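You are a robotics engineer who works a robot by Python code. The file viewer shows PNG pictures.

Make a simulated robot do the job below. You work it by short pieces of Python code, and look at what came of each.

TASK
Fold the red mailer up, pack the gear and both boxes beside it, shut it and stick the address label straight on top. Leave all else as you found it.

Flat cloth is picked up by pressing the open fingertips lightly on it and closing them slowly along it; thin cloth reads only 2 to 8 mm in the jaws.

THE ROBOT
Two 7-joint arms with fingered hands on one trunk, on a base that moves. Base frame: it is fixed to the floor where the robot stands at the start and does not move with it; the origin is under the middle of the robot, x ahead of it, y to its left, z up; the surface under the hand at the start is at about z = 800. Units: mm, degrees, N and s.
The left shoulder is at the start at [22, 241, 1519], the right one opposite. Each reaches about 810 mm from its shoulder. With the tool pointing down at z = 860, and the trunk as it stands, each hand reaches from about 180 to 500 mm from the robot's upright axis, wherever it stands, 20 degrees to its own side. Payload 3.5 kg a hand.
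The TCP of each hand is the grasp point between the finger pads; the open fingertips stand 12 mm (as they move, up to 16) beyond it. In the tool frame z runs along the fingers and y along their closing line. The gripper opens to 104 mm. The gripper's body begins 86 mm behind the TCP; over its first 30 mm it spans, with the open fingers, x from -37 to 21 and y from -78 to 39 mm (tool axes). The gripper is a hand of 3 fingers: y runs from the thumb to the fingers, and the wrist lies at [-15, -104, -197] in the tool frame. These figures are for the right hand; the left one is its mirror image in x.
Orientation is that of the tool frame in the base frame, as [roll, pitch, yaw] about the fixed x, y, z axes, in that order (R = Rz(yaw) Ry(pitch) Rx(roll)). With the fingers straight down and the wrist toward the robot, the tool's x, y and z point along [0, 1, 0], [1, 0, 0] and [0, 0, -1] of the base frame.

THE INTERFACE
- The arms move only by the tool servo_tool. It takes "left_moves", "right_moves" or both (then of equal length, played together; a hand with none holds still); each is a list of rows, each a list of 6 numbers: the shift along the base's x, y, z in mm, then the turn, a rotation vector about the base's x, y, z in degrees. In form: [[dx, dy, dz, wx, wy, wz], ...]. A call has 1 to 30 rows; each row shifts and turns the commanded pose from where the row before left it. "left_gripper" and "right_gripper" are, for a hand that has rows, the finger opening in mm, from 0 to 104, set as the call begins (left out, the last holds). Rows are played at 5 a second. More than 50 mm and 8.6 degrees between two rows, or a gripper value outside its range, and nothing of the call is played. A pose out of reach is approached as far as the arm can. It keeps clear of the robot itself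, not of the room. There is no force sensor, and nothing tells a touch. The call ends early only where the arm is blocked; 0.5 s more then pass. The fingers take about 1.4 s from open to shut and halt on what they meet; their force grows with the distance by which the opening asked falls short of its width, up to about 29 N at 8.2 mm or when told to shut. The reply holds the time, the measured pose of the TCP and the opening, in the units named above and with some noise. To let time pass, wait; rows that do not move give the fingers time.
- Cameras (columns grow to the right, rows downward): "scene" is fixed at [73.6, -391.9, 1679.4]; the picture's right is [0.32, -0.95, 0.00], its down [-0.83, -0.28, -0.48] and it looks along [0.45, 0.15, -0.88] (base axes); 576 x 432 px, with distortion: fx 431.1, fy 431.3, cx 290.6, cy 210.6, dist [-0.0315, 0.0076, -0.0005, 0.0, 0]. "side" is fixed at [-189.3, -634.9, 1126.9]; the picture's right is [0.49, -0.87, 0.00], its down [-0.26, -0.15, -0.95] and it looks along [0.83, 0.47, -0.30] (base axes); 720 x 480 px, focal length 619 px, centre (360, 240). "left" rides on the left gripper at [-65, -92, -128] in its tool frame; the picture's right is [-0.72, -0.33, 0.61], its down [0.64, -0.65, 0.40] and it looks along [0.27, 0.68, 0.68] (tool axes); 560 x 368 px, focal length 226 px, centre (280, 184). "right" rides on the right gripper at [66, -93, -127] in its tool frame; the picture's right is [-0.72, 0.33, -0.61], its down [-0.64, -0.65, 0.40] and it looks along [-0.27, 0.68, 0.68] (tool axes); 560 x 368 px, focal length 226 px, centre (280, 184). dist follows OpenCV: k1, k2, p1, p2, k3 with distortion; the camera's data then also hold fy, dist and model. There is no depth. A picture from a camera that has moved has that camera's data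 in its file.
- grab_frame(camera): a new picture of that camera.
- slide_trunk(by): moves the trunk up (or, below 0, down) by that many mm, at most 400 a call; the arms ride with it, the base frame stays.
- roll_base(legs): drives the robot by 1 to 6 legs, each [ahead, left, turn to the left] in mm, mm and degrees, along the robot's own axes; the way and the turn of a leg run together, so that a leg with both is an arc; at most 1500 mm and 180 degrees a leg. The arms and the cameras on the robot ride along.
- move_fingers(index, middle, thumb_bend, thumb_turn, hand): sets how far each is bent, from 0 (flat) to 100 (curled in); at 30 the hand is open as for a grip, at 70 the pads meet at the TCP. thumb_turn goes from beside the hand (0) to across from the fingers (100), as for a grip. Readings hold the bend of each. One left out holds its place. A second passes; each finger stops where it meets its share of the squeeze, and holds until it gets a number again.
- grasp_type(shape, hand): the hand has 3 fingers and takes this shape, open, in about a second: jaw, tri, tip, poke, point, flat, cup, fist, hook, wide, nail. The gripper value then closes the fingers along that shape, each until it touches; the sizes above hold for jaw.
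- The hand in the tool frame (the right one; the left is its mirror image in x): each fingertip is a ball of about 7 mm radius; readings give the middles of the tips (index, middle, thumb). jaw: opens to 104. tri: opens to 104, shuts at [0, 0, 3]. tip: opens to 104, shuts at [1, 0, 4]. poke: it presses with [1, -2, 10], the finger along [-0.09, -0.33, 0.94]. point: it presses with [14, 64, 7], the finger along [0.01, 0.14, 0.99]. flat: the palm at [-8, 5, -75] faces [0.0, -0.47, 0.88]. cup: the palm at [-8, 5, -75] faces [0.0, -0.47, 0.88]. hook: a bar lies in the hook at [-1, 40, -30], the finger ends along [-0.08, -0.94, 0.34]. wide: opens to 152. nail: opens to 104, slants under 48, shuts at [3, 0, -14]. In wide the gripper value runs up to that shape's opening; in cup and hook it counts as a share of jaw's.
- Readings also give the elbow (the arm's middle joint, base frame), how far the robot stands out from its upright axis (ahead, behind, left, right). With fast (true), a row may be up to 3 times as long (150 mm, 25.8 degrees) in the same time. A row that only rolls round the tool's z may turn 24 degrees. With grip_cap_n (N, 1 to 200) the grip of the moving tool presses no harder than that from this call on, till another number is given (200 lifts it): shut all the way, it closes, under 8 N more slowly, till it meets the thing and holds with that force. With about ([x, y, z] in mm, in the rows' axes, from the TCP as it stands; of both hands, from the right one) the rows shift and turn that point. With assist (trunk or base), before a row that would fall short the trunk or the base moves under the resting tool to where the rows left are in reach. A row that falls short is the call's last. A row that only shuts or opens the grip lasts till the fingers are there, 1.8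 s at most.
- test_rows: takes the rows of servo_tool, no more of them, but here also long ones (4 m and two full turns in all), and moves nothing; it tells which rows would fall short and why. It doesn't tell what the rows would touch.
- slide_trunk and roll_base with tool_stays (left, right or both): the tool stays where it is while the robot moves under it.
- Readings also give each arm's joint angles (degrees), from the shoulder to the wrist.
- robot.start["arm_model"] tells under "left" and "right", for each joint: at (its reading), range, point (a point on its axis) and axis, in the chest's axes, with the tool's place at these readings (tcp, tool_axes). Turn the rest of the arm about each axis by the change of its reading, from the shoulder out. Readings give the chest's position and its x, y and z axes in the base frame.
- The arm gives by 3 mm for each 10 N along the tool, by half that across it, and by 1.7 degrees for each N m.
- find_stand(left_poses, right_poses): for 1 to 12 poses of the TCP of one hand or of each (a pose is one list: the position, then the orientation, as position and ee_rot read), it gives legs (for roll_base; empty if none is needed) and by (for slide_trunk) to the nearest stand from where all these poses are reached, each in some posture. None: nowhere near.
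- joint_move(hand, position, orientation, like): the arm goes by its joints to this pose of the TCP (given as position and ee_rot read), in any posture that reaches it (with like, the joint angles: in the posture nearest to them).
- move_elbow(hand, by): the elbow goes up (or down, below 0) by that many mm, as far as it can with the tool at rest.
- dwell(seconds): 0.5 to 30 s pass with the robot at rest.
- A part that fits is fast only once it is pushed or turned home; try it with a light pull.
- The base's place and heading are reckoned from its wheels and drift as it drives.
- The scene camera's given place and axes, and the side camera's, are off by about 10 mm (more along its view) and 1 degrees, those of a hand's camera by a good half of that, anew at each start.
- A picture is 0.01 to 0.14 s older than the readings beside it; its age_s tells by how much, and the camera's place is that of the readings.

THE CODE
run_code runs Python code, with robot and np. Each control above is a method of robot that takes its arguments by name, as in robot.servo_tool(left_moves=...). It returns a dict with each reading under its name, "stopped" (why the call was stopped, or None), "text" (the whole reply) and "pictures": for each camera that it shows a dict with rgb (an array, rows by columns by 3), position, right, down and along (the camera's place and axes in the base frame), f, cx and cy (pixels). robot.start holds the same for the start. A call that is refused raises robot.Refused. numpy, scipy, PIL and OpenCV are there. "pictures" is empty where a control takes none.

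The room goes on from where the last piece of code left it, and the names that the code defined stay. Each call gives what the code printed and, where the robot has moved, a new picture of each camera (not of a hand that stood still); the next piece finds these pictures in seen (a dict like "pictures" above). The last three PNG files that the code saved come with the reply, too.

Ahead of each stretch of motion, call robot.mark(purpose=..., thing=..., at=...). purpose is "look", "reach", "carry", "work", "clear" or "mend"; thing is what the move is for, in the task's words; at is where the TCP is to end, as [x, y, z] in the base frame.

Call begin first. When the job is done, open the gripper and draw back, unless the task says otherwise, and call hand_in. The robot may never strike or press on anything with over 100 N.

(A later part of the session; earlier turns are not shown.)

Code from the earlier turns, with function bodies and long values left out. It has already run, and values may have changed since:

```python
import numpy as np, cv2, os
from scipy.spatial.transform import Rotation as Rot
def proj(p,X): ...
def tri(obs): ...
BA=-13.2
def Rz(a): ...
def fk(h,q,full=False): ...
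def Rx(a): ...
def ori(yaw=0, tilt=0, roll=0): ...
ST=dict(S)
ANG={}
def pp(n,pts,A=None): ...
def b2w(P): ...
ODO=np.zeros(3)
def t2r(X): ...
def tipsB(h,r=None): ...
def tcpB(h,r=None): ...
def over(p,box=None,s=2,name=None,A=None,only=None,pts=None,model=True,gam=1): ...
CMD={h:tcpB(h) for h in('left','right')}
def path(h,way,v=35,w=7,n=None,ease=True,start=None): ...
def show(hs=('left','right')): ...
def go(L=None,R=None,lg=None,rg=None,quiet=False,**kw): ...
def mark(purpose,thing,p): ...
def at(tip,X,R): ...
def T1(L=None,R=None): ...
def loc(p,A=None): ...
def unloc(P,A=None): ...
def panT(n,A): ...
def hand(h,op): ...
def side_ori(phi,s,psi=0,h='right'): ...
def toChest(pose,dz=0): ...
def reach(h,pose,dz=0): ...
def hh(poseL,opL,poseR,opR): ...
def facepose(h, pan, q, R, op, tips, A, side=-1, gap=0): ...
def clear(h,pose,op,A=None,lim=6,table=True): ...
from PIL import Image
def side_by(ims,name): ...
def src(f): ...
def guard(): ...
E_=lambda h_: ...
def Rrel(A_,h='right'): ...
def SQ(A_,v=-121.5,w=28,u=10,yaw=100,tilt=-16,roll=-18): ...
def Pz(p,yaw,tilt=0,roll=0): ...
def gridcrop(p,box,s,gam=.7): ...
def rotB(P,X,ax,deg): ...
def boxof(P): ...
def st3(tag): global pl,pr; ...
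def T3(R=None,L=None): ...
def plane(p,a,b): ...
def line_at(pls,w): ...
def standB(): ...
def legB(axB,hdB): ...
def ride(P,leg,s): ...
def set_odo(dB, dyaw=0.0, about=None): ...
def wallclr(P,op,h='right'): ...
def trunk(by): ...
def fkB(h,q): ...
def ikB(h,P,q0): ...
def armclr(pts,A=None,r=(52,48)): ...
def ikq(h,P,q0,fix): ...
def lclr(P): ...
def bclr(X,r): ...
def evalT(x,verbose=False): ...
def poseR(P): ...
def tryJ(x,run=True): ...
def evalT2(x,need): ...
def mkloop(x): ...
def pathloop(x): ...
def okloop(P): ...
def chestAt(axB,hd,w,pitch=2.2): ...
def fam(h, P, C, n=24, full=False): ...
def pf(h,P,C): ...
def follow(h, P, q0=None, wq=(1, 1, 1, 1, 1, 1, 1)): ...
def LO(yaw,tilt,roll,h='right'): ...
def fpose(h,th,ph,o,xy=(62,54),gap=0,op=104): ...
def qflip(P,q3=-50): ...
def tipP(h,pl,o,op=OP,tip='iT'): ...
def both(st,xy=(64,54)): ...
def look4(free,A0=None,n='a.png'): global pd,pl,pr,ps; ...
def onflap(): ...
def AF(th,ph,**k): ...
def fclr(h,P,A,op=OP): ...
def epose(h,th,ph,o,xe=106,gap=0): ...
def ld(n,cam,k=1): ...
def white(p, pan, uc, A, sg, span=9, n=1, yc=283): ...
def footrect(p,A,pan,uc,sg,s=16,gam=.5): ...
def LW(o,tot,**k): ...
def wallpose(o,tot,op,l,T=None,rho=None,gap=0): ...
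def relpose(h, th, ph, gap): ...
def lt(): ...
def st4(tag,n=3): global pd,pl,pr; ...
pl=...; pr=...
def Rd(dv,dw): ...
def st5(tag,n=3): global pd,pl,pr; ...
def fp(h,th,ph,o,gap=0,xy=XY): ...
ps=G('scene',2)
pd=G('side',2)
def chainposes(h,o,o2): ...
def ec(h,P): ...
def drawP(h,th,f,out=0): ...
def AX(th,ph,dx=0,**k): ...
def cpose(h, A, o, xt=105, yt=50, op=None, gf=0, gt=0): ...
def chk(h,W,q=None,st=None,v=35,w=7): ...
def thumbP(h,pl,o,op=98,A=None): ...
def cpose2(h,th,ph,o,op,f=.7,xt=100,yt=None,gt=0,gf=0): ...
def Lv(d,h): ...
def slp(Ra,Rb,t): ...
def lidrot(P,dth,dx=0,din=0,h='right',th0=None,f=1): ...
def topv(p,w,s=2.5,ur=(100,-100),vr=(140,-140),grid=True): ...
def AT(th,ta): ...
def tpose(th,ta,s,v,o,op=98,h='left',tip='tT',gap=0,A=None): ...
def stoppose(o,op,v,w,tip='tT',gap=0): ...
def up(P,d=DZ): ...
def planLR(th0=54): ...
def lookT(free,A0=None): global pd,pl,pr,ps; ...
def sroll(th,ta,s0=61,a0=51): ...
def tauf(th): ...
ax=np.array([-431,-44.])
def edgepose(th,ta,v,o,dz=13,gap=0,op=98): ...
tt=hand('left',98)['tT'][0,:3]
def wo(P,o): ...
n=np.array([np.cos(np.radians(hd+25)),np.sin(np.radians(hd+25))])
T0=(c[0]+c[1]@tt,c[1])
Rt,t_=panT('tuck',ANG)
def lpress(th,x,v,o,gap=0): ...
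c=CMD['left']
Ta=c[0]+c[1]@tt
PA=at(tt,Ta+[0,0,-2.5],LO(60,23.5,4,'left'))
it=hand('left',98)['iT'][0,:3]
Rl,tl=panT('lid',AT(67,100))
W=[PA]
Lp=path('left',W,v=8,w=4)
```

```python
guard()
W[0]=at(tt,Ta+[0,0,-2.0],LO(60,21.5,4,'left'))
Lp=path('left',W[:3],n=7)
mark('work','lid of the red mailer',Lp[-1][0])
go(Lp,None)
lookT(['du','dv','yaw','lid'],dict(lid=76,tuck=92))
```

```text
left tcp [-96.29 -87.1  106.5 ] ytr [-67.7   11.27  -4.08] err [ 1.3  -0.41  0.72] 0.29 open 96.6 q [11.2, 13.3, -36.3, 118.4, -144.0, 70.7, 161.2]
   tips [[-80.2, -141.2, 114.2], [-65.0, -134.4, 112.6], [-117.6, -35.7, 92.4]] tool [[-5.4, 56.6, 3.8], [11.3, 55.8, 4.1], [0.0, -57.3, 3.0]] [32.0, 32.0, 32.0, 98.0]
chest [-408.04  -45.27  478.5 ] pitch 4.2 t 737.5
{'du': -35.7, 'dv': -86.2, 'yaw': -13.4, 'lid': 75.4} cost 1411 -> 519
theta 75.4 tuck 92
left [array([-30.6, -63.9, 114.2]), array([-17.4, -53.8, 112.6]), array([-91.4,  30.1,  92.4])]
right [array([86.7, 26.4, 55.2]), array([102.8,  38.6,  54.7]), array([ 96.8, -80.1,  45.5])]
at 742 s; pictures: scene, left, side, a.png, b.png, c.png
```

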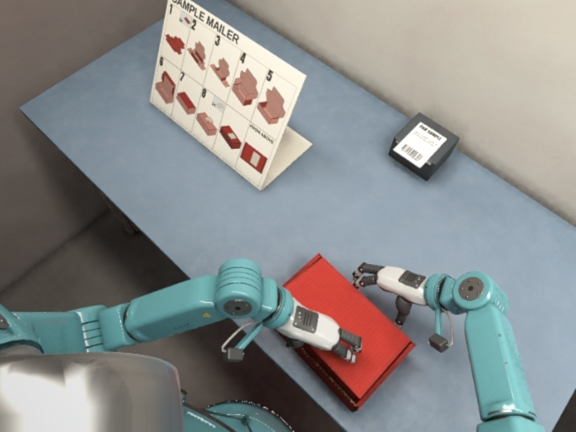

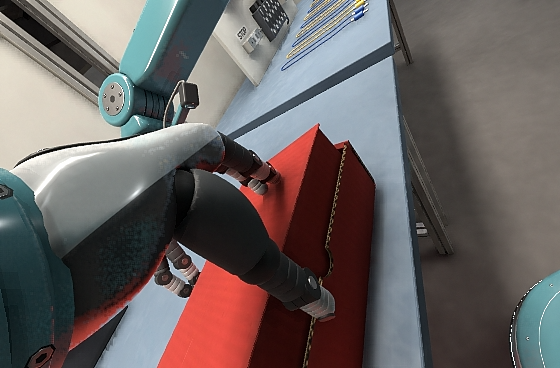

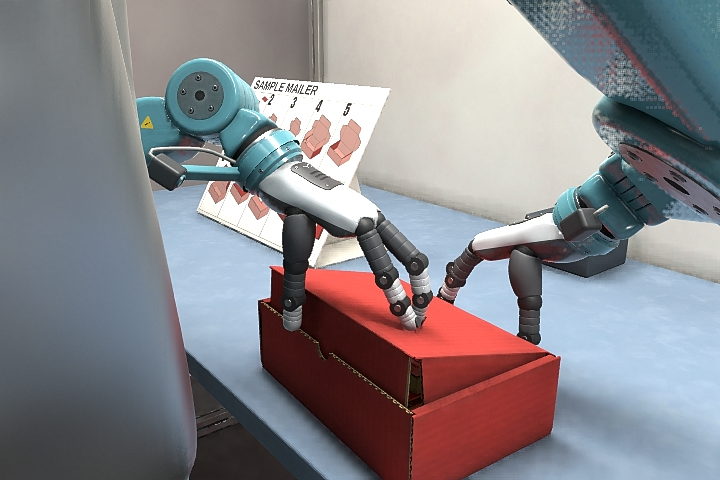

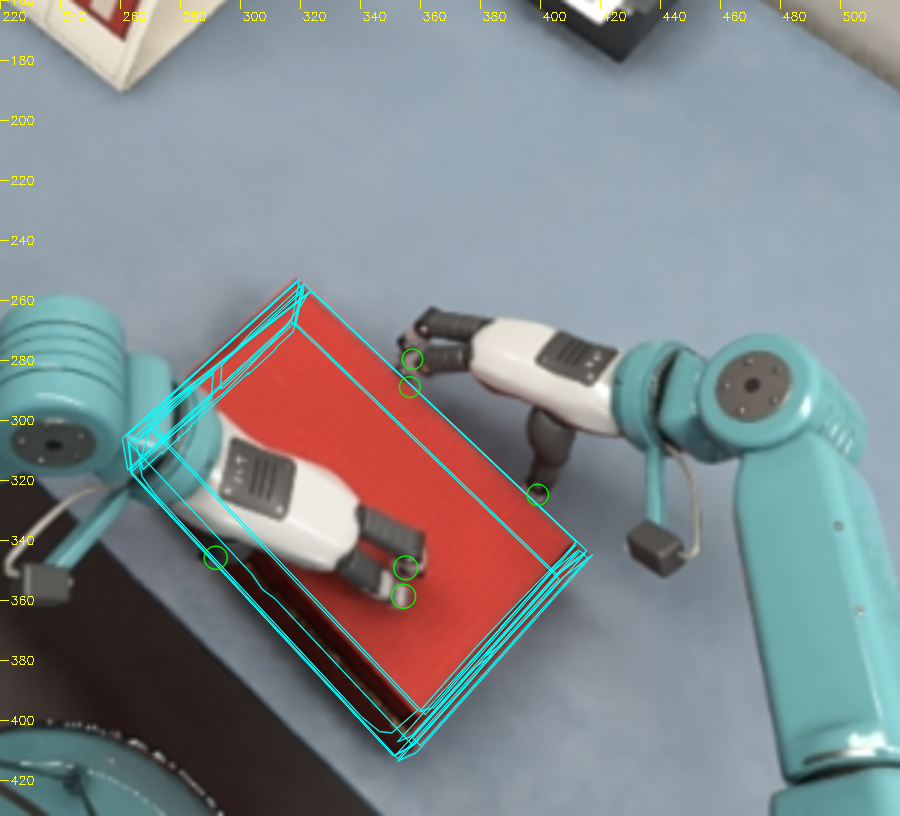

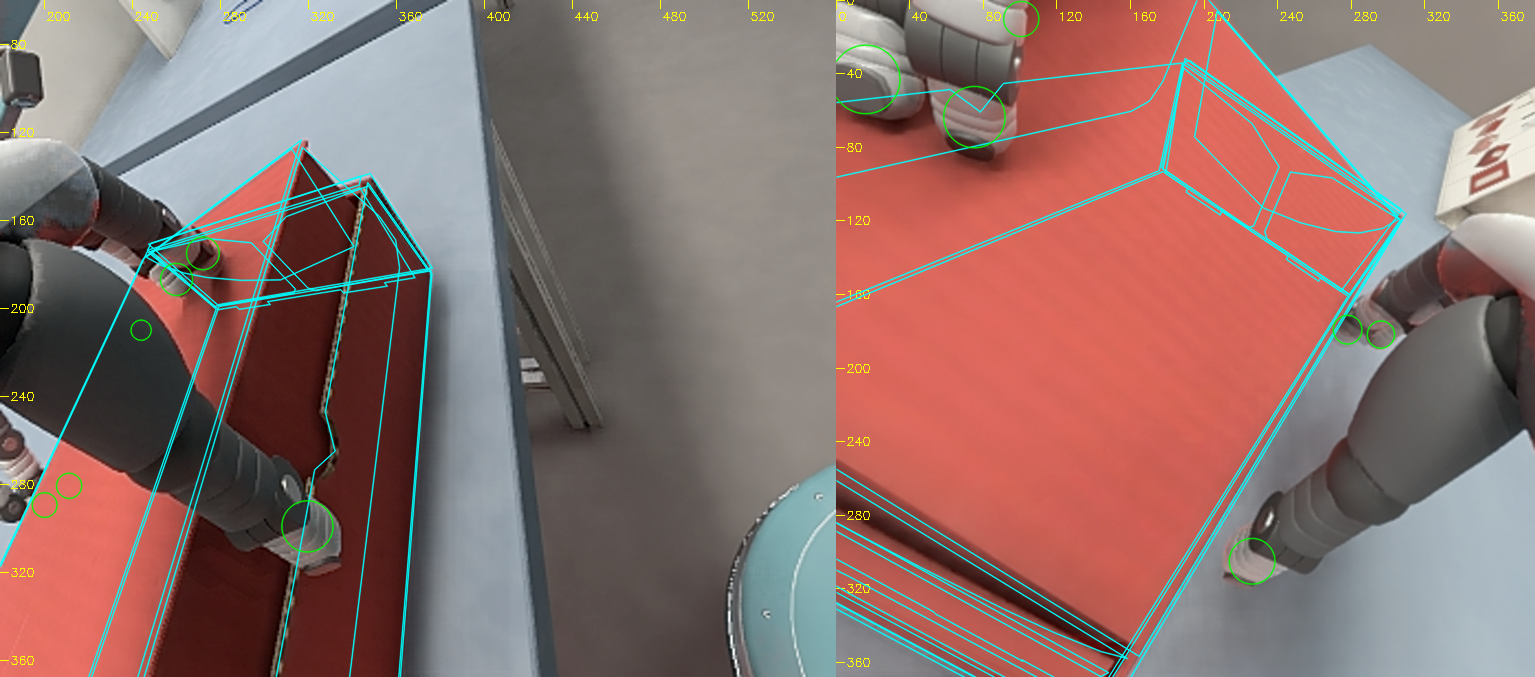

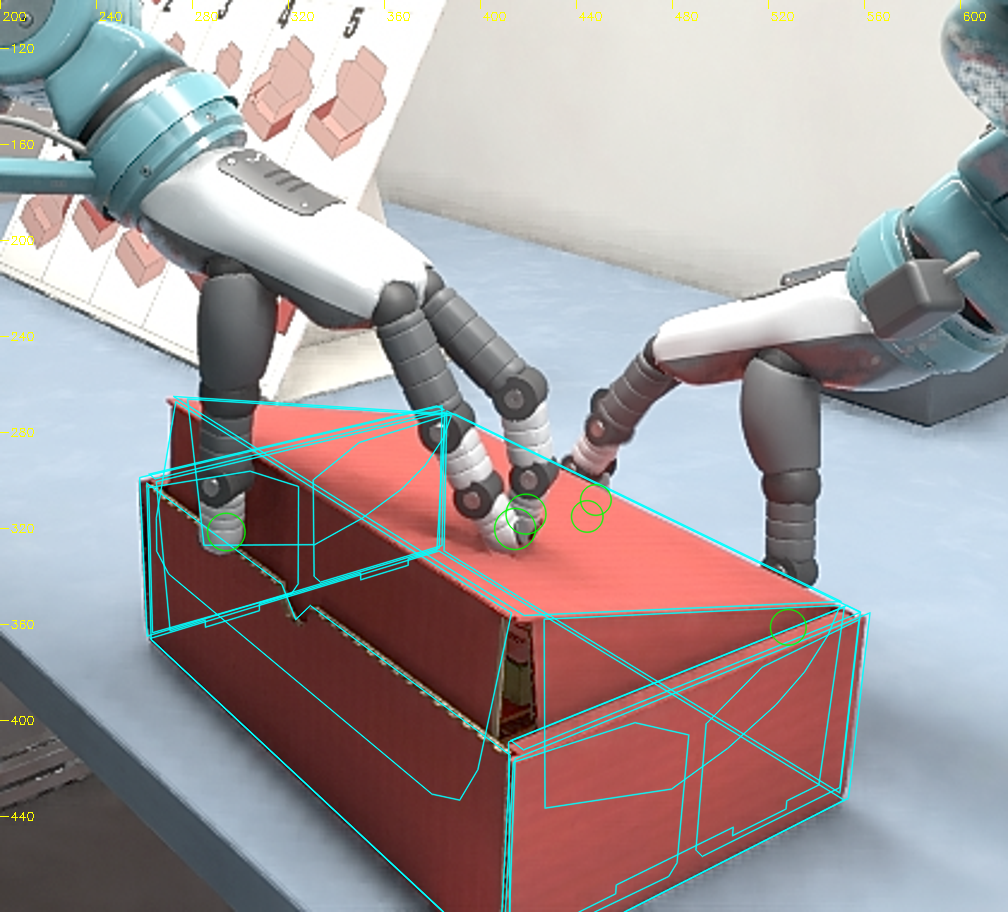

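```python
guard()
W=[lpress(83,118,-63,(54,13,3))[0],lpress(90,118,-63,(54,16,1),gap=-2.5)[0]]
print([unloc(P[0]+P[1]@it).round(1) for P in W],[unloc(P[0]+P[1]@tt).round(1) for P in W],chk('left',W)[-1])
Lp=path('left',W,n=7)
mark('work','lid of the red mailer',Lp[-1][0])
go(Lp,None)
lookT(['du','dv','yaw','lid'],dict(lid=90,tuck=90))
a=over(pd,(240,250,580,480),s=4,model=False,gam=.75); Image.fromarray(a).save('d.png')
```

```text
[array([-36.1, -63. ,  98.7]), array([-38. , -63. ,  82.2])] [array([-96. ,  29.8,  74. ]), array([-97.1,  28.6,  51.9])] ([5, 16, -37, 115, -145, 57, 154], 'e', 0.0, 'dq', 8, 'q6', 57)
left tcp [-102.59  -86.13   69.7 ] ytr [-67.48  16.4   -1.15] err [ 0.1  -0.37 -0.34] 0.44 open 97.1 q [4.2, 15.6, -36.4, 115.3, -144.3, 56.6, 153.5]
   tips [[-87.2, -139.3, 81.4], [-71.3, -133.4, 82.2], [-123.2, -36.3, 51.1]] tool [[-6.1, 56.1, 4.4], [10.9, 56.9, 3.5], [0.1, -57.0, 2.6]] [32.0, 31.0, 33.0, 98.0]
chest [-408.16  -45.2   478.4 ] pitch 4.2 t 744.1
{'du': -36.0, 'dv': -86.4, 'yaw': -13.3, 'lid': 92.3} cost 907 -> 877
theta 92.3 tuck 90
left [array([-37.7, -63.3,  81.4]), array([-23.6, -53.8,  82.2]), array([-96.5,  28.7,  51.1])]
right [array([87.9, 37.8, 58.6]), array([102.8,  38.8,  54.9]), array([ 95.7, -79.8,  46.5])]
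at 748 s; pictures: scene, left, side, b.png, c.png, d.png
```

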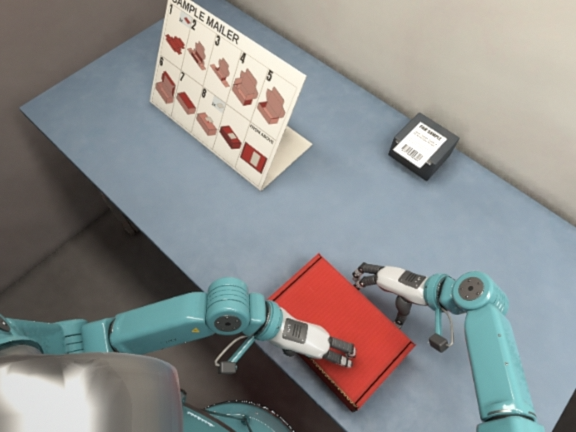

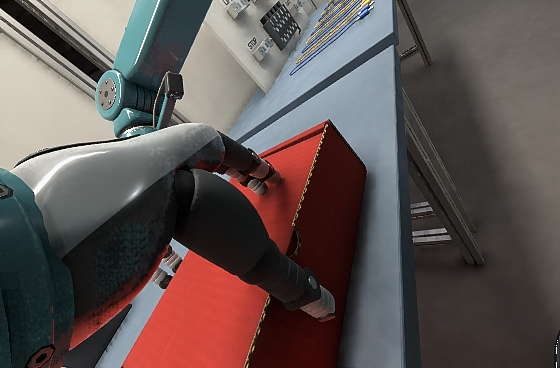

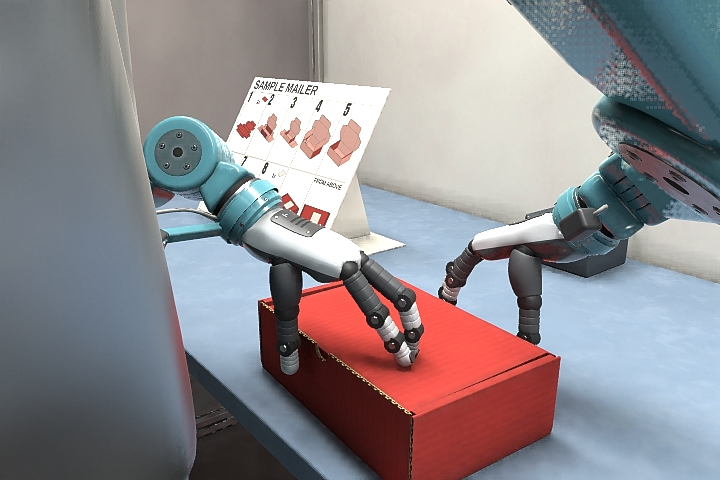

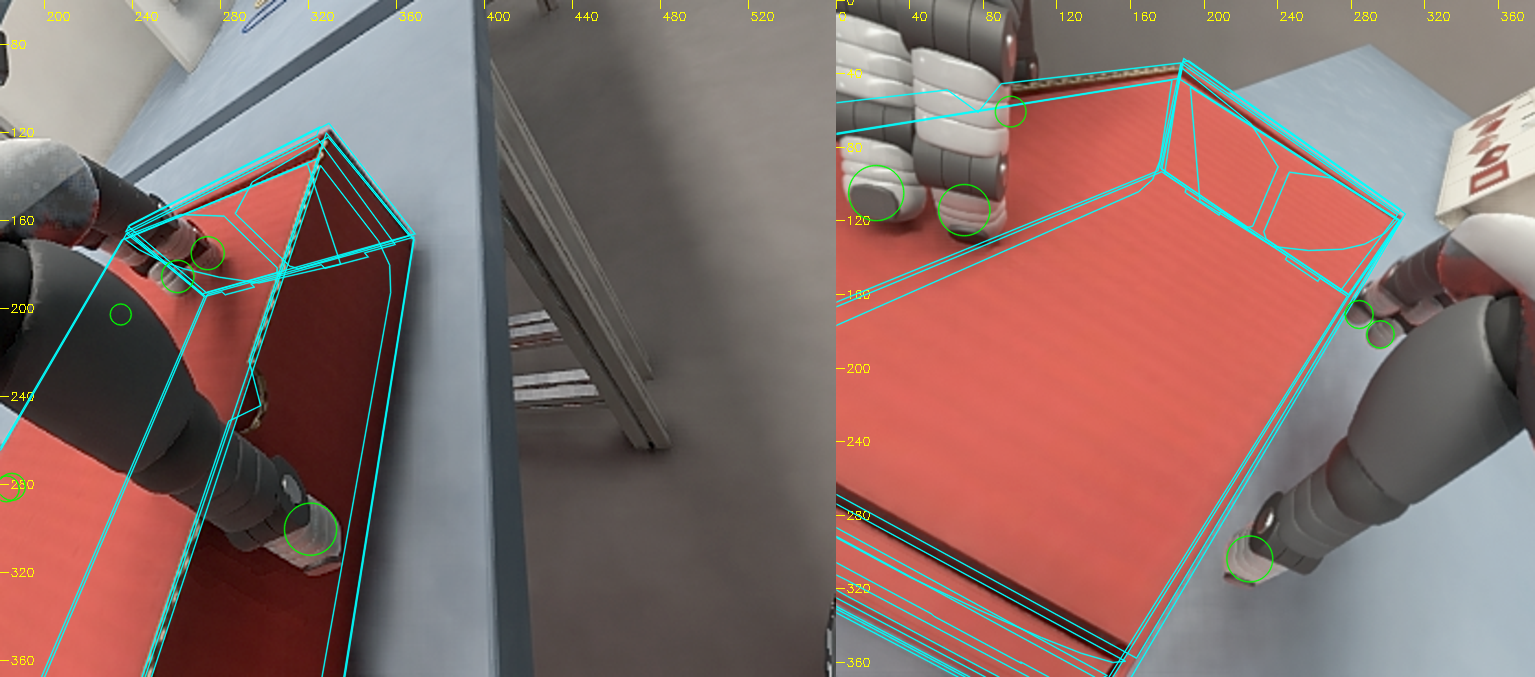

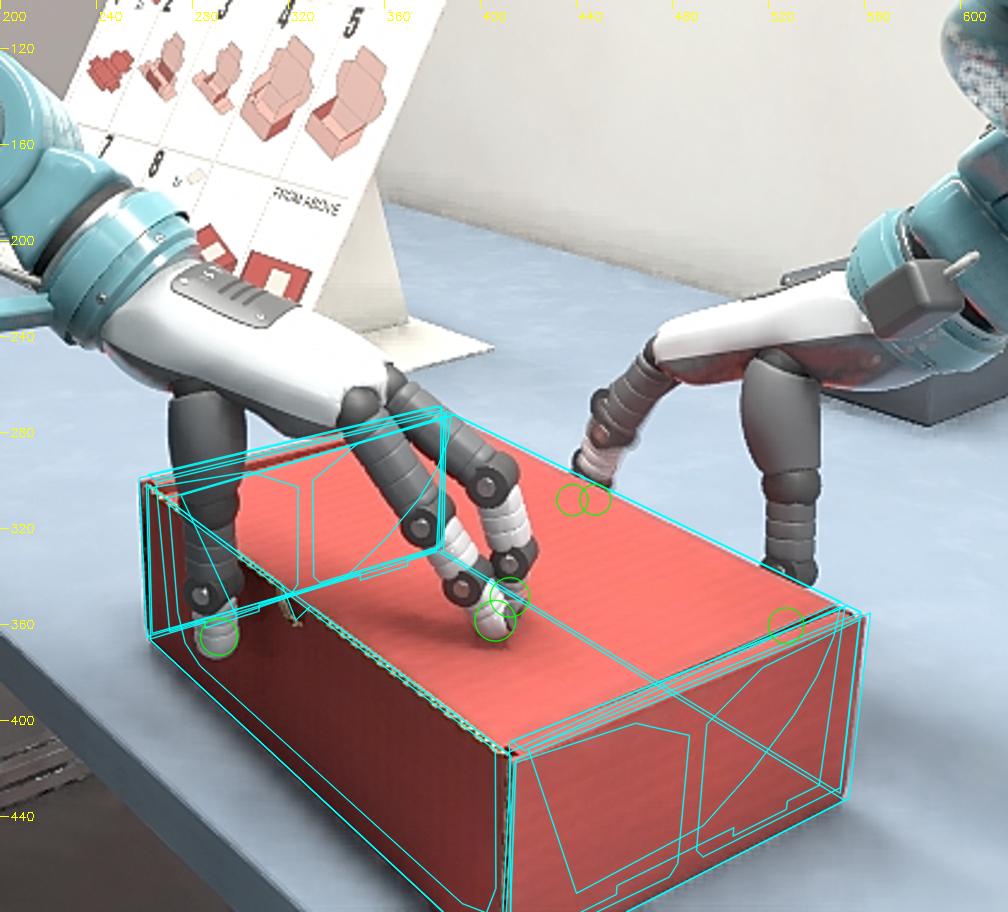

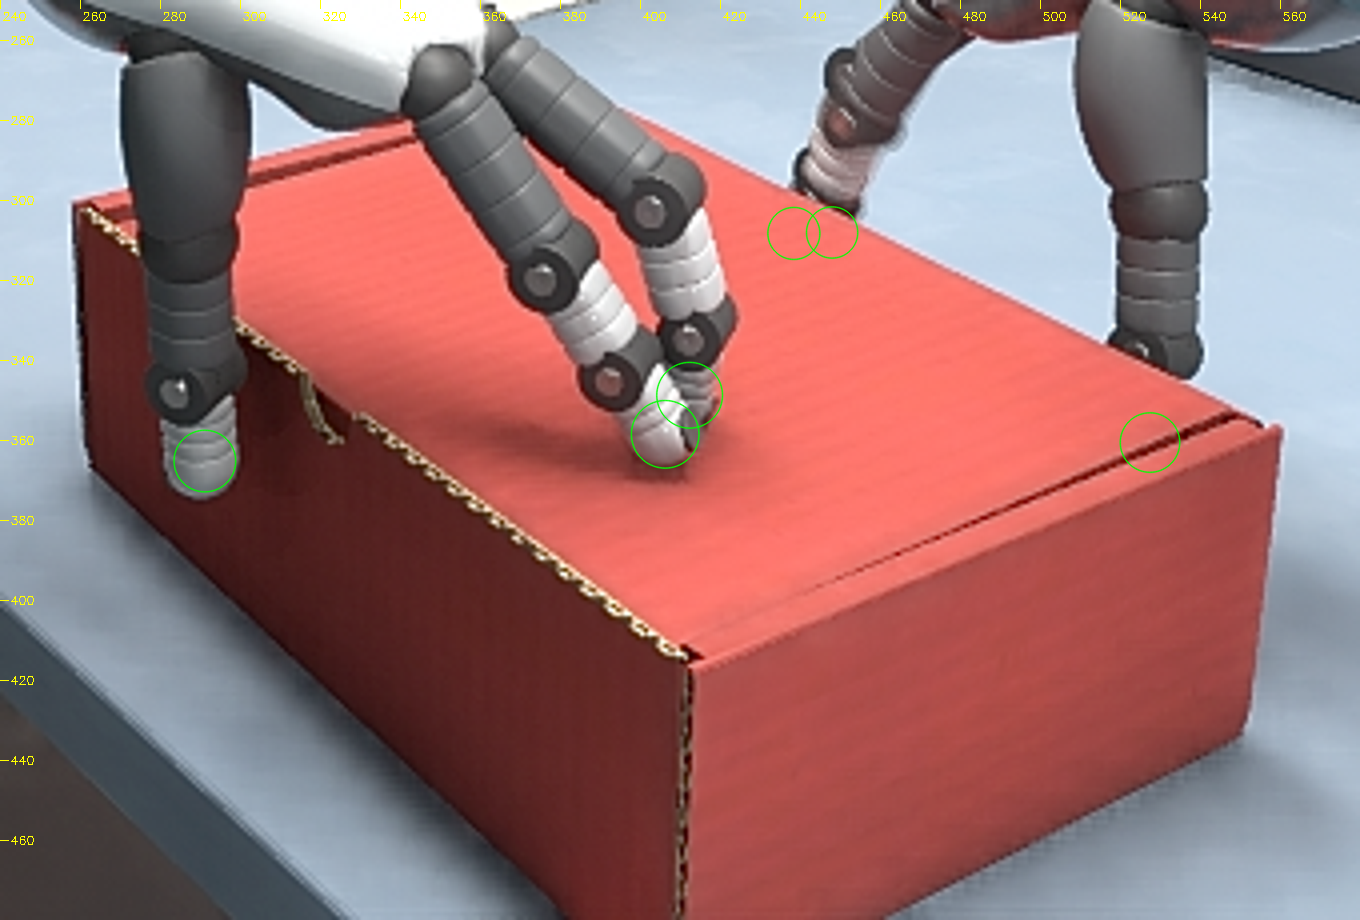

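```python
guard()
ANG.update(lid=91.5)
a=over(ps,(380,100,470,190),s=8,model=False); b=over(ps,(195,85,300,185),s=7.2,model=False)
side_by([Image.fromarray(a),Image.fromarray(b)],'a.png')
print(src(standB)); print(src(legB)); print(src(ride)); print(src(set_odo)); print(src(toChest)); print(src(side_ori))
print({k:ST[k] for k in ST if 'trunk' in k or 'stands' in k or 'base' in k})
P_,R_,pts_,axs_=fk('right',np.array(ST['right_joint angles'],float),True); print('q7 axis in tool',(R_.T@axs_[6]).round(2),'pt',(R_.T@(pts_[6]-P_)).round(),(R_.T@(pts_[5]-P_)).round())
```

```text
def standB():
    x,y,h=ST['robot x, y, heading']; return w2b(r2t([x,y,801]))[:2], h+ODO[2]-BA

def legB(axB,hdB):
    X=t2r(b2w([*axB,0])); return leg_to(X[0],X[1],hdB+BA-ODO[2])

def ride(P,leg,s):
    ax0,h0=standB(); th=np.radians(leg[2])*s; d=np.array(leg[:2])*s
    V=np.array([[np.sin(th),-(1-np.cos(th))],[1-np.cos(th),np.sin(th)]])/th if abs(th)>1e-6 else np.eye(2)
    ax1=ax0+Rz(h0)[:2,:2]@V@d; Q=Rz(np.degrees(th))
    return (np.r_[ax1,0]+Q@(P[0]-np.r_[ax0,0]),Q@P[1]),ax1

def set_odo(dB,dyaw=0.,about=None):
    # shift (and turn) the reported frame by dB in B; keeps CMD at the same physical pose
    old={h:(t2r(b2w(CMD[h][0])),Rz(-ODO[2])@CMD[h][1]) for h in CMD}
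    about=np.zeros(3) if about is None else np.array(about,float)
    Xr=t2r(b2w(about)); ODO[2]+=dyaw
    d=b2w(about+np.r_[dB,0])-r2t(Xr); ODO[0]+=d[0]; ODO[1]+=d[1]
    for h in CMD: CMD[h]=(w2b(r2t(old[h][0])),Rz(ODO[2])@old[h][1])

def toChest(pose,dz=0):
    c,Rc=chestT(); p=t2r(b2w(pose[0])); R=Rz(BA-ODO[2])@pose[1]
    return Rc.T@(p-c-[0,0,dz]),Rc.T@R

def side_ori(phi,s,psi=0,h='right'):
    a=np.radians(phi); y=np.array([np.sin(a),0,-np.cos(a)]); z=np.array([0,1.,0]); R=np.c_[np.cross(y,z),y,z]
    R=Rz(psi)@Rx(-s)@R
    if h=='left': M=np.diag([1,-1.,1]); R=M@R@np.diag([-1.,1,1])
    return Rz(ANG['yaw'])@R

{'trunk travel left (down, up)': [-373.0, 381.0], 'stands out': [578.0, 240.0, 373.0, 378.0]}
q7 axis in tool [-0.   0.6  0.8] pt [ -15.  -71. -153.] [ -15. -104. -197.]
at 748 s; pictures: a.png
```

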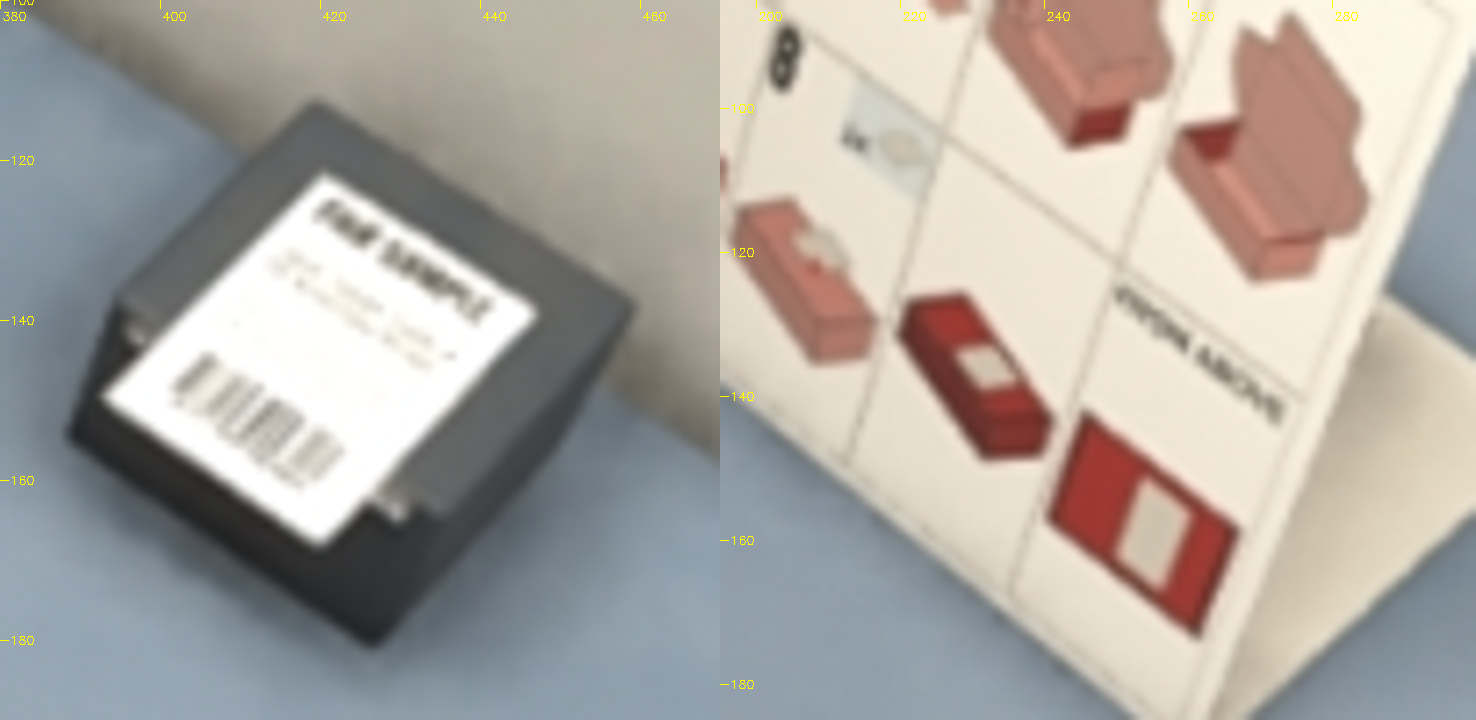

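```python
guard()
def Rup(yaw,p,rl=0):
    z=np.array([np.cos(np.radians(p)),0,-np.sin(np.radians(p))]); y=np.array([-np.sin(np.radians(p)),0,-np.cos(np.radians(p))])
    return Rz(yaw)@Rx(rl)@np.c_[np.cross(y,z),y,z]
def rep(P):
    return list(map(float,t2r(b2w(P[0]))))+list(map(float,Rot.from_matrix(Rz(BA-ODO[2])@P[1]).as_euler('xyz',degrees=True)))
print(np.round(rep(tcpB('right')),1),[ (k,ST[k]) for k in ST if k.startswith('right') and ('posit' in k or 'rot' in k)])
LA=-9.4; Lb=np.array([391,-27,73.]); eL=Rz(LA)@[1,0,0]; eV=Rz(LA)@[0,1,0]
print(standB())
for nm,R,dv in[('up0',Rup(LA,0),0),('up20',Rup(LA+20,0),-15),('up30',Rup(LA+30,0),-20),('down60',ori(LA,60,0),0)]:
    P=(Lb+eL*9+eV*dv,R)
    r=robot.find_stand(right_poses=[rep(P),rep((P[0]-R[:,2]*60,R)),rep((P[0]+[0,0,25],R))]); print(nm,round(reach('right',P)),r['text'][:330])
```

```text
[ 362.7 -472.2  855.3  173.6  -13.   156.2] [('right_position', [362.7, -472.2, 855.3]), ('right_ee_rot', [173.6, -13.0, 156.2])]
(array([-431.15,  -45.06]), np.float64(-4.100000000000001))
up0 748 legs: [[75.0, 75.0, 0.0], [0.0, 0.0, 15.0]]
by: -200.0
up20 712 legs: [[75.0, 0.0, 0.0], [0.0, 0.0, 15.0]]
by: -200.0
up30 706 legs: [[75.0, 0.0, 0.0], [0.0, 0.0, 15.0]]
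by: -200.0
down60 759 legs: [[75.0, 75.0, 0.0], [0.0, 0.0, 15.0]]
by: -200.0
at 751 s; pictures: scene, side
```

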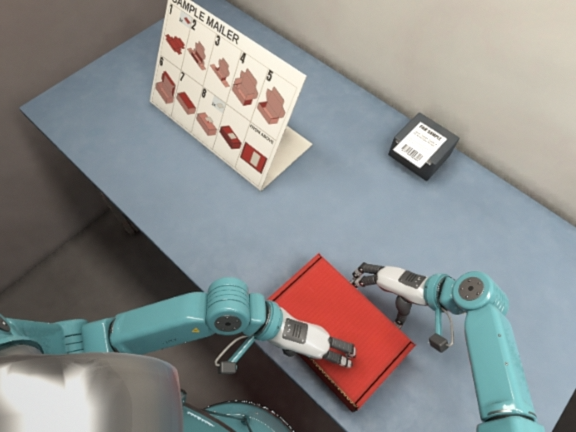

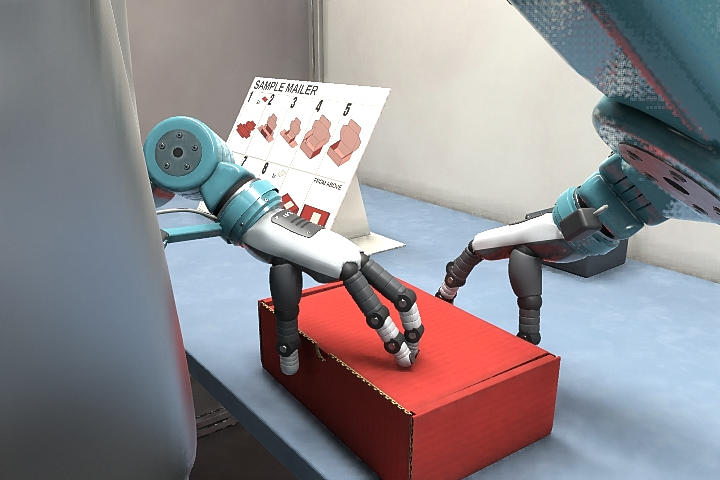

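```python
guard()
ax0,h0=standB()
def eq(P,axn,hn):
    Q=Rz(h0-hn); return (np.r_[ax0,0]+Q@(P[0]-np.r_[axn,0]),Q@P[1])
S1=(np.array([-388.,-12]),31.); 
for yo in(10,20,30):
    R=Rup(LA+yo,0); PP=(Lb+eL*9+eV*(-.4*yo),R); print('yaw offset',yo,'reach',round(reach('right',eq(PP,*S1))))
    c=CMD['right']; P1=(c[0]+[25,5,85],c[1])
    r=follow('right',path('right',[P1])); q=r[-1][0]
    r=follow('right',[eq(P1,ax0+(S1[0]-ax0)*s,h0+(S1[1]-h0)*s) for s in np.linspace(.1,1,10)],q); q=r[-1][0]; print('  after drive',q.round(),max(x[1] for x in r))
    W=[(np.array([190,-75,150.]),slp(c[1],R,.55)),(PP[0]-R[:,2]*85+[0,0,28],R),PP]
    for x in chk('right',[eq(P,*S1) for P in W],q=q,st=eq(P1,*S1)): print('   ',x)
    qp=x[0]
    for S2 in[(np.array([-480.,-20]),0.),(np.array([-500.,-60]),15.)]:
        Rp=Rup(ANG['yaw']+yo,12); Pp=(loc([-48.5,-.4*yo,97]),Rp)
        r=follow('right',[eq(P,S1[0]+(S2[0]-S1[0])*s,S1[1]+(S2[1]-S1[1])*s) for s,P in zip(np.linspace(.05,1,20),path('right',[Pp],start=PP,n=20))],qp)
        pts=fkB('right',r[-1][0])[1]; print('    place',S2,r[-1][0].round(),round(max(x[1] for x in r),1),'q6min',round(min(abs(x[0][5]) for x in r)),'reach',round(reach('right',eq(Pp,*S2))),'wrist-axis',round(np.linalg.norm(pts[5,:2]-ax0)),'elbow',pts[3].round())
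```

```text
yaw offset 10 reach 552
  after drive [ 35.  89. -63. 111. 128. -33. -55.] 0.014304441409405235
    ([59, 60, -69, 110, 54, -76, -50], 'e', 0.0, 'dq', 12, 'q6', 37)
    ([60, 43, -91, 83, 7, -64, -75], 'e', 0.0, 'dq', 5, 'q6', 64)
    ([62, 31, -91, 49, 11, -43, -81], 'e', 0.0, 'dq', 14, 'q6', 43)
    place (array([-480.,  -20.]), 0.0) [  53.   18. -101.  114.    5.  -97.  -76.] 0.0 q6min 45 reach 364 wrist-axis 228 elbow [-192. -372.  279.]
    place (array([-500.,  -60.]), 15.0) [  51.   24.  -98.  116.    6. -103.  -68.] 0.0 q6min 45 reach 358 wrist-axis 246 elbow [-204. -397.  278.]
yaw offset 20 reach 541
  after drive [ 35.  89. -63. 111. 128. -33. -55.] 0.014304441409405235
    ([57, 63, -68, 113, 53, -71, -55], 'e', 0.0, 'dq', 11, 'q6', 36)
    ([55, 51, -86, 88, 2, -53, -81], 'e', 0.0, 'dq', 6, 'q6', 53)
    ([59, 37, -87, 55, 7, -34, -87], 'e', 0.0, 'dq', 13, 'q6', 34)
    place (array([-480.,  -20.]), 0.0) [ 50.  26. -99. 119.   0. -89. -87.] 0.0 q6min 37 reach 344 wrist-axis 233 elbow [-213. -407.  275.]
    place (array([-500.,  -60.]), 15.0) [ 47.  30. -95. 121.  -0. -96. -79.] 0.0 q6min 37 reach 336 wrist-axis 245 elbow [-230. -428.  273.]
yaw offset 30 reach 538
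  after drive [ 35.  89. -63. 111. 128. -33. -55.] 0.014304441409405235
    ([54, 66, -66, 115, 53, -66, -60], 'e', 0.0, 'dq', 10, 'q6', 36)
    ([49, 58, -80, 90, -1, -39, -88], 'e', 0.0, 'dq', 6, 'q6', 39)
    ([56, 42, -83, 57, 7, -23, -95], 'e', 0.0, 'dq', 13, 'q6', 23)
    place (array([-480.,  -20.]), 0.0) [ 47.  33. -95. 123.  -1. -79. -98.] 0.0 q6min 26 reach 330 wrist-axis 248 elbow [-234. -439.  277.]
    place (array([-500.,  -60.]), 15.0) [ 43.  37. -92. 125.  -3. -87. -90.] 0.0 q6min 26 reach 319 wrist-axis 253 elbow [-257. -459.  275.]
at 751 s; pictures: none, as the robot has not moved
```

```python
guard()
c=CMD['left']; RL=LO(58,24,2,'left')
WL=[(c[0]+Lv((-4,0,22),'left'),c[1]),(loc([-68,25,128]),slp(c[1],RL,.5)),(loc([-55,135,150]),RL)]
Lp=path('left',WL,n=9)
c=CMD['right']; R=Rup(LA+18,0)
WR=[(c[0]+Lv((14,0,14),'right'),c[1]),(c[0]+[32,8,90],slp(c[1],R,.2))]
Rp=path('right',WR,n=9)
print([clear('left',P,98,lim=6) for P in Lp[1:]],[clear('right',P,104,lim=6) for P in Rp[1:]],chk('left',WL)[-1],chk('right',WR)[-1],[round(reach('right',P)) for P in Rp])
t=T1(Lp,Rp); print(t)
if 'every row' in t:
    mark('clear','red mailer',Lp[-1][0])
    go(Lp,Rp)
    lookT(['du','dv','yaw','lid'])
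    Image.fromarray(over(pd,(240,250,580,480),s=4,model=False,gam=.75)).save('d.png')
```

```text
[{}, {}, {}, {}, {}, {}, {}, {}] [{}, {}, {}, {}, {}, {}, {}, {}] ([4, 37, -14, 120, -102, 60, 136], 'e', 0.0, 'dq', 8, 'q6', 59) ([72, 17, -75, 66, 90, -69, -59], 'e', 0.0, 'dq', 5, 'q6', 65) [552, 551, 547, 542, 537, 531, 526, 521, 518]
every row is in reach
left tcp [-58.41  57.21 149.8 ] ytr [-71.35  24.09  -2.08] err [ 0.02 -0.38 -0.2 ] 0.14 open 96.9 q [3.2, 32.8, -10.5, 120.1, -103.3, 63.8, 134.8]
   tips [[-47.4, 5.1, 168.9], [-30.7, 10.7, 167.9], [-74.7, 105.5, 124.2]] tool [[-6.1, 56.1, 4.4], [11.6, 55.7, 4.7], [0.1, -57.0, 2.6]] [32.0, 32.0, 33.0, 98.0]
right tcp [  83.18 -121.13  143.6 ] ytr [95.79 -7.37 -4.74] err [-0.09 -0.44 -2.09] 0.23 open 96.9 q [71.5, 16.8, -73.6, 66.4, 88.7, -69.2, -59.2]
   tips [[72.7, -67.4, 131.6], [88.0, -62.1, 133.3], [89.5, -179.7, 149.1]] tool [[5.4, 55.6, 4.5], [-10.5, 59.1, 3.6], [-0.2, -59.1, 2.1]] [32.0, 30.0, 35.0, 97.0]
chest [-408.24  -45.32  478.3 ] pitch 4.2 t 755.5
{'du': -36.7, 'dv': -86.2, 'yaw': -13.8, 'lid': 96.8} cost 381 -> 275
theta 96.8 tuck 90
left [array([-32.2,  86.1, 168.9]), array([-17.3,  95.5, 167.9]), array([-82.7, 177.1, 124.2])]
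right [array([101.7,  44.4, 131.6]), array([115.3,  53.2, 133.3]), array([144.8, -60.7, 149.1])]
at 760 s; pictures: scene, right, left, side, b.png, c.png, d.png
```

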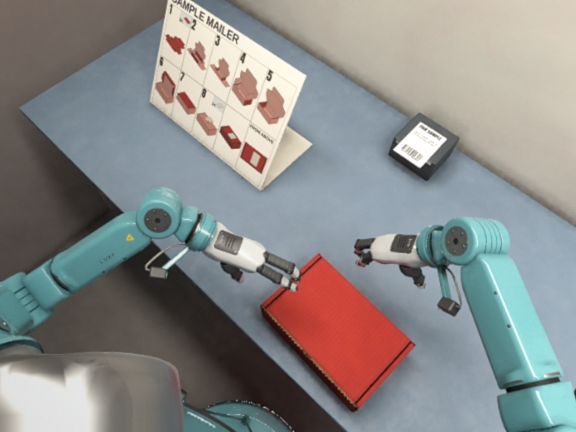

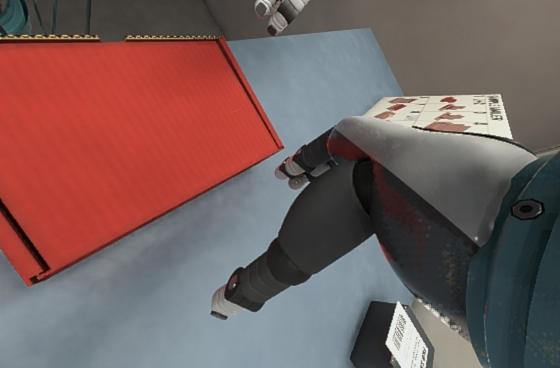

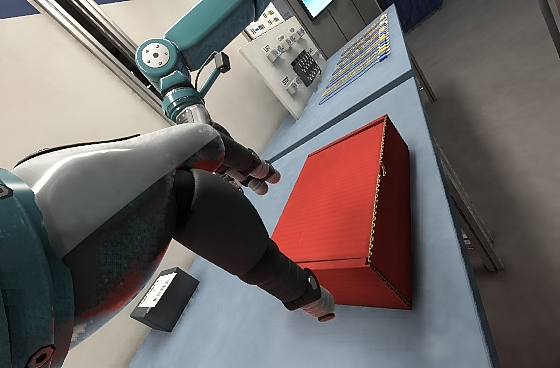

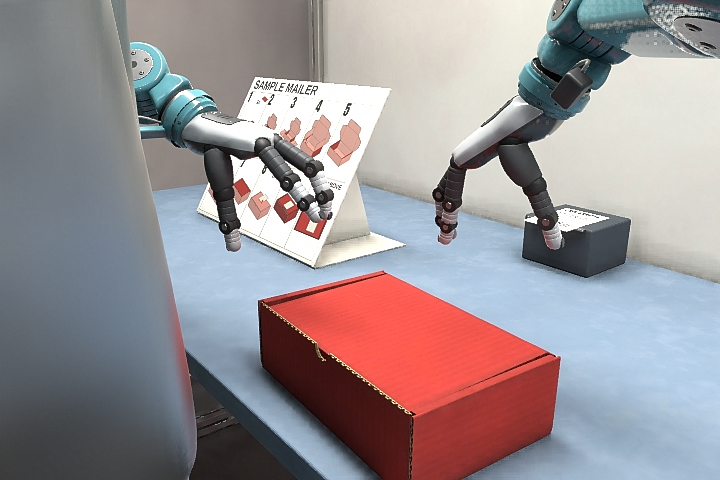

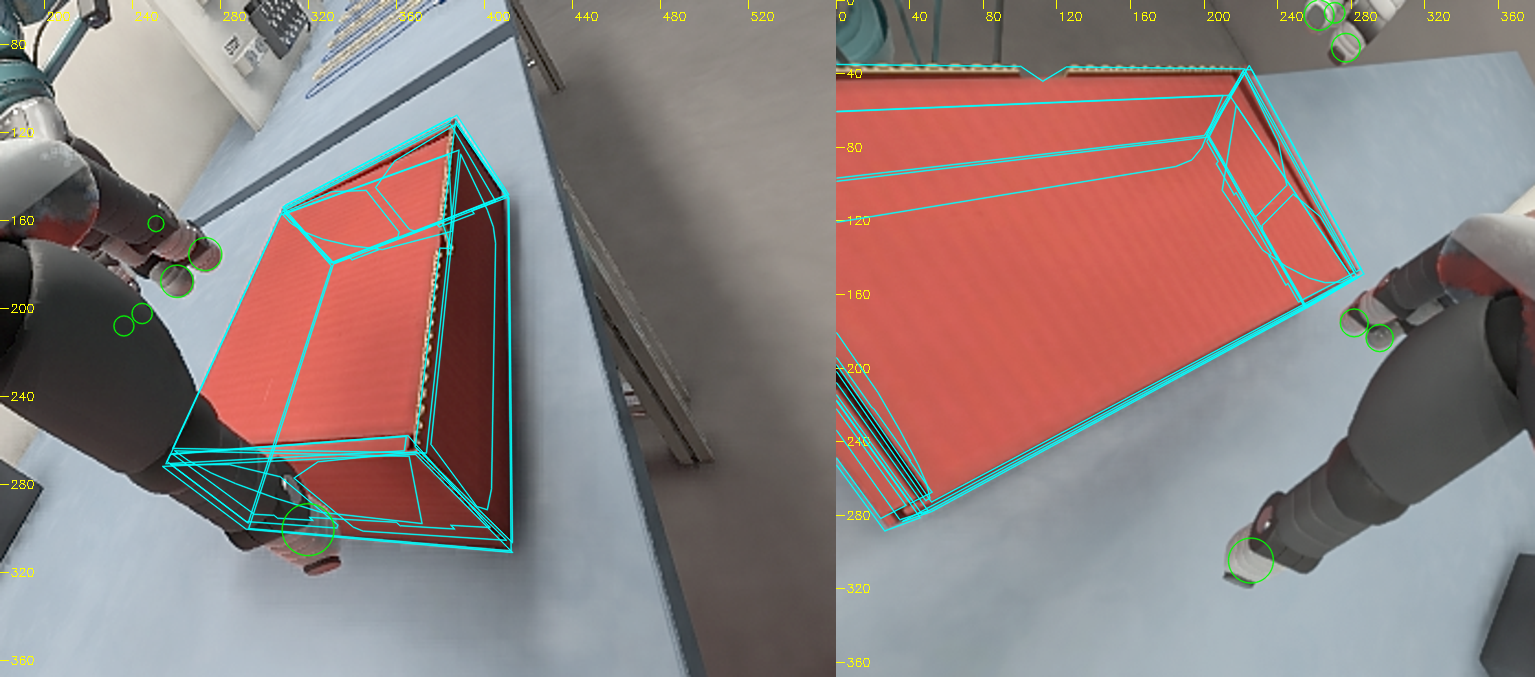

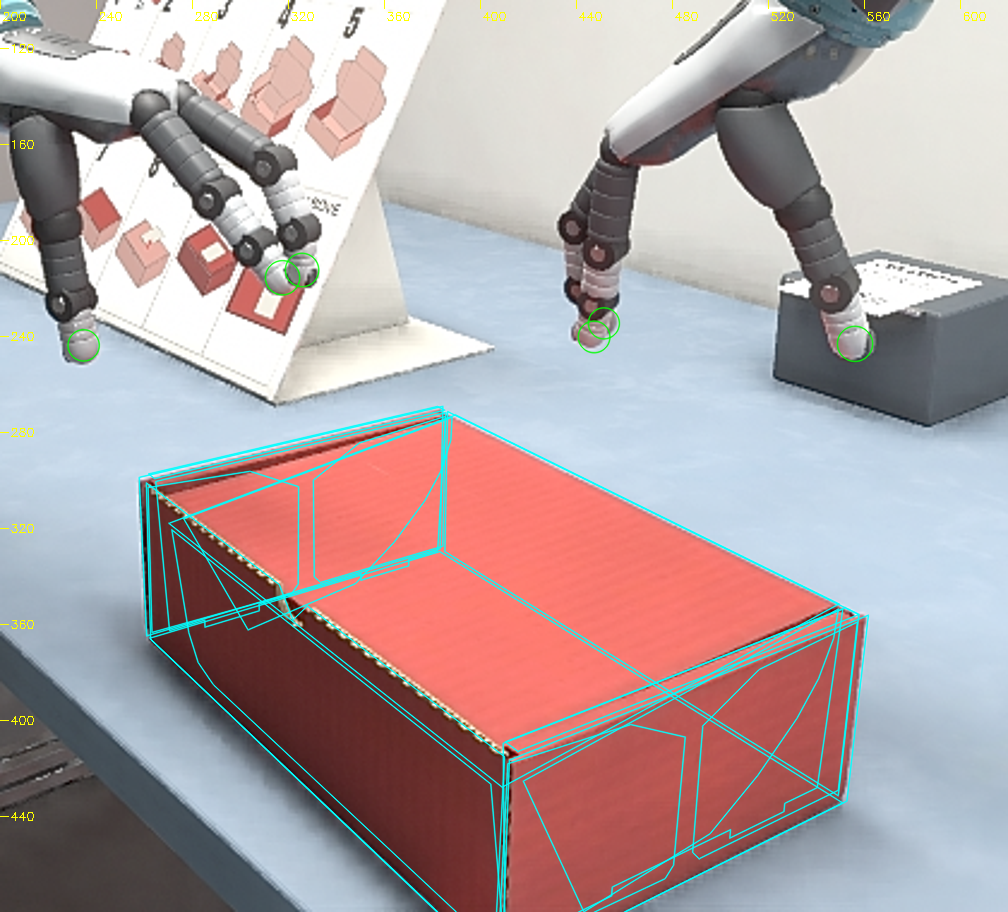

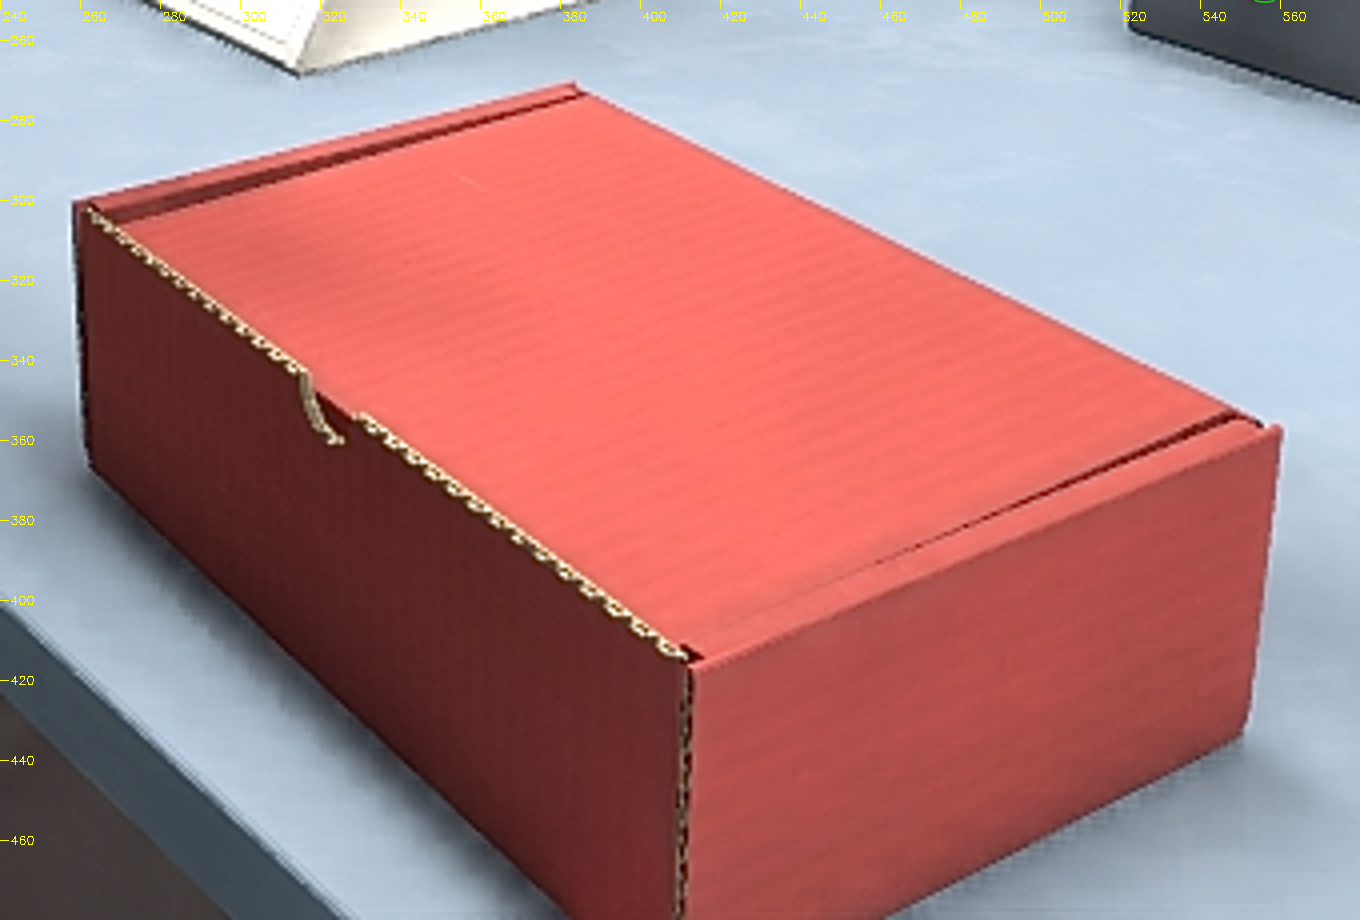

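```python
guard()
ANG.update(lid=91.5)
LC=np.array([[510,-7,73],[496,-84,73],[384,-65,73],[398,11,73.]])
def lov(p,box,s,C=None,gam=1):
    im=over(p,box,s=s,model=False,gam=gam); C=LC if C is None else C
    cv2.polylines(im,[((proj(p,b2w(C))-box[:2])*s*16).astype(np.int32)],True,(255,0,255),1,cv2.LINE_AA,4); return Image.fromarray(im)
side_by([lov(pr,(345,290,445,368),9),lov(pl,(120,260,210,338),9)],'a.png')
side_by([lov(pd,(515,195,635,285),8),lov(ps,(380,100,470,190),8)],'b.png')
print(src(tri))
```

```text
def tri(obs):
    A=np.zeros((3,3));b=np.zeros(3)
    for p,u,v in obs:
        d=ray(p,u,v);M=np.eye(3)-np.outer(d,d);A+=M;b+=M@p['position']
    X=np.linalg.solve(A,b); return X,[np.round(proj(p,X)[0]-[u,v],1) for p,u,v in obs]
at 760 s; pictures: a.png, b.png
```

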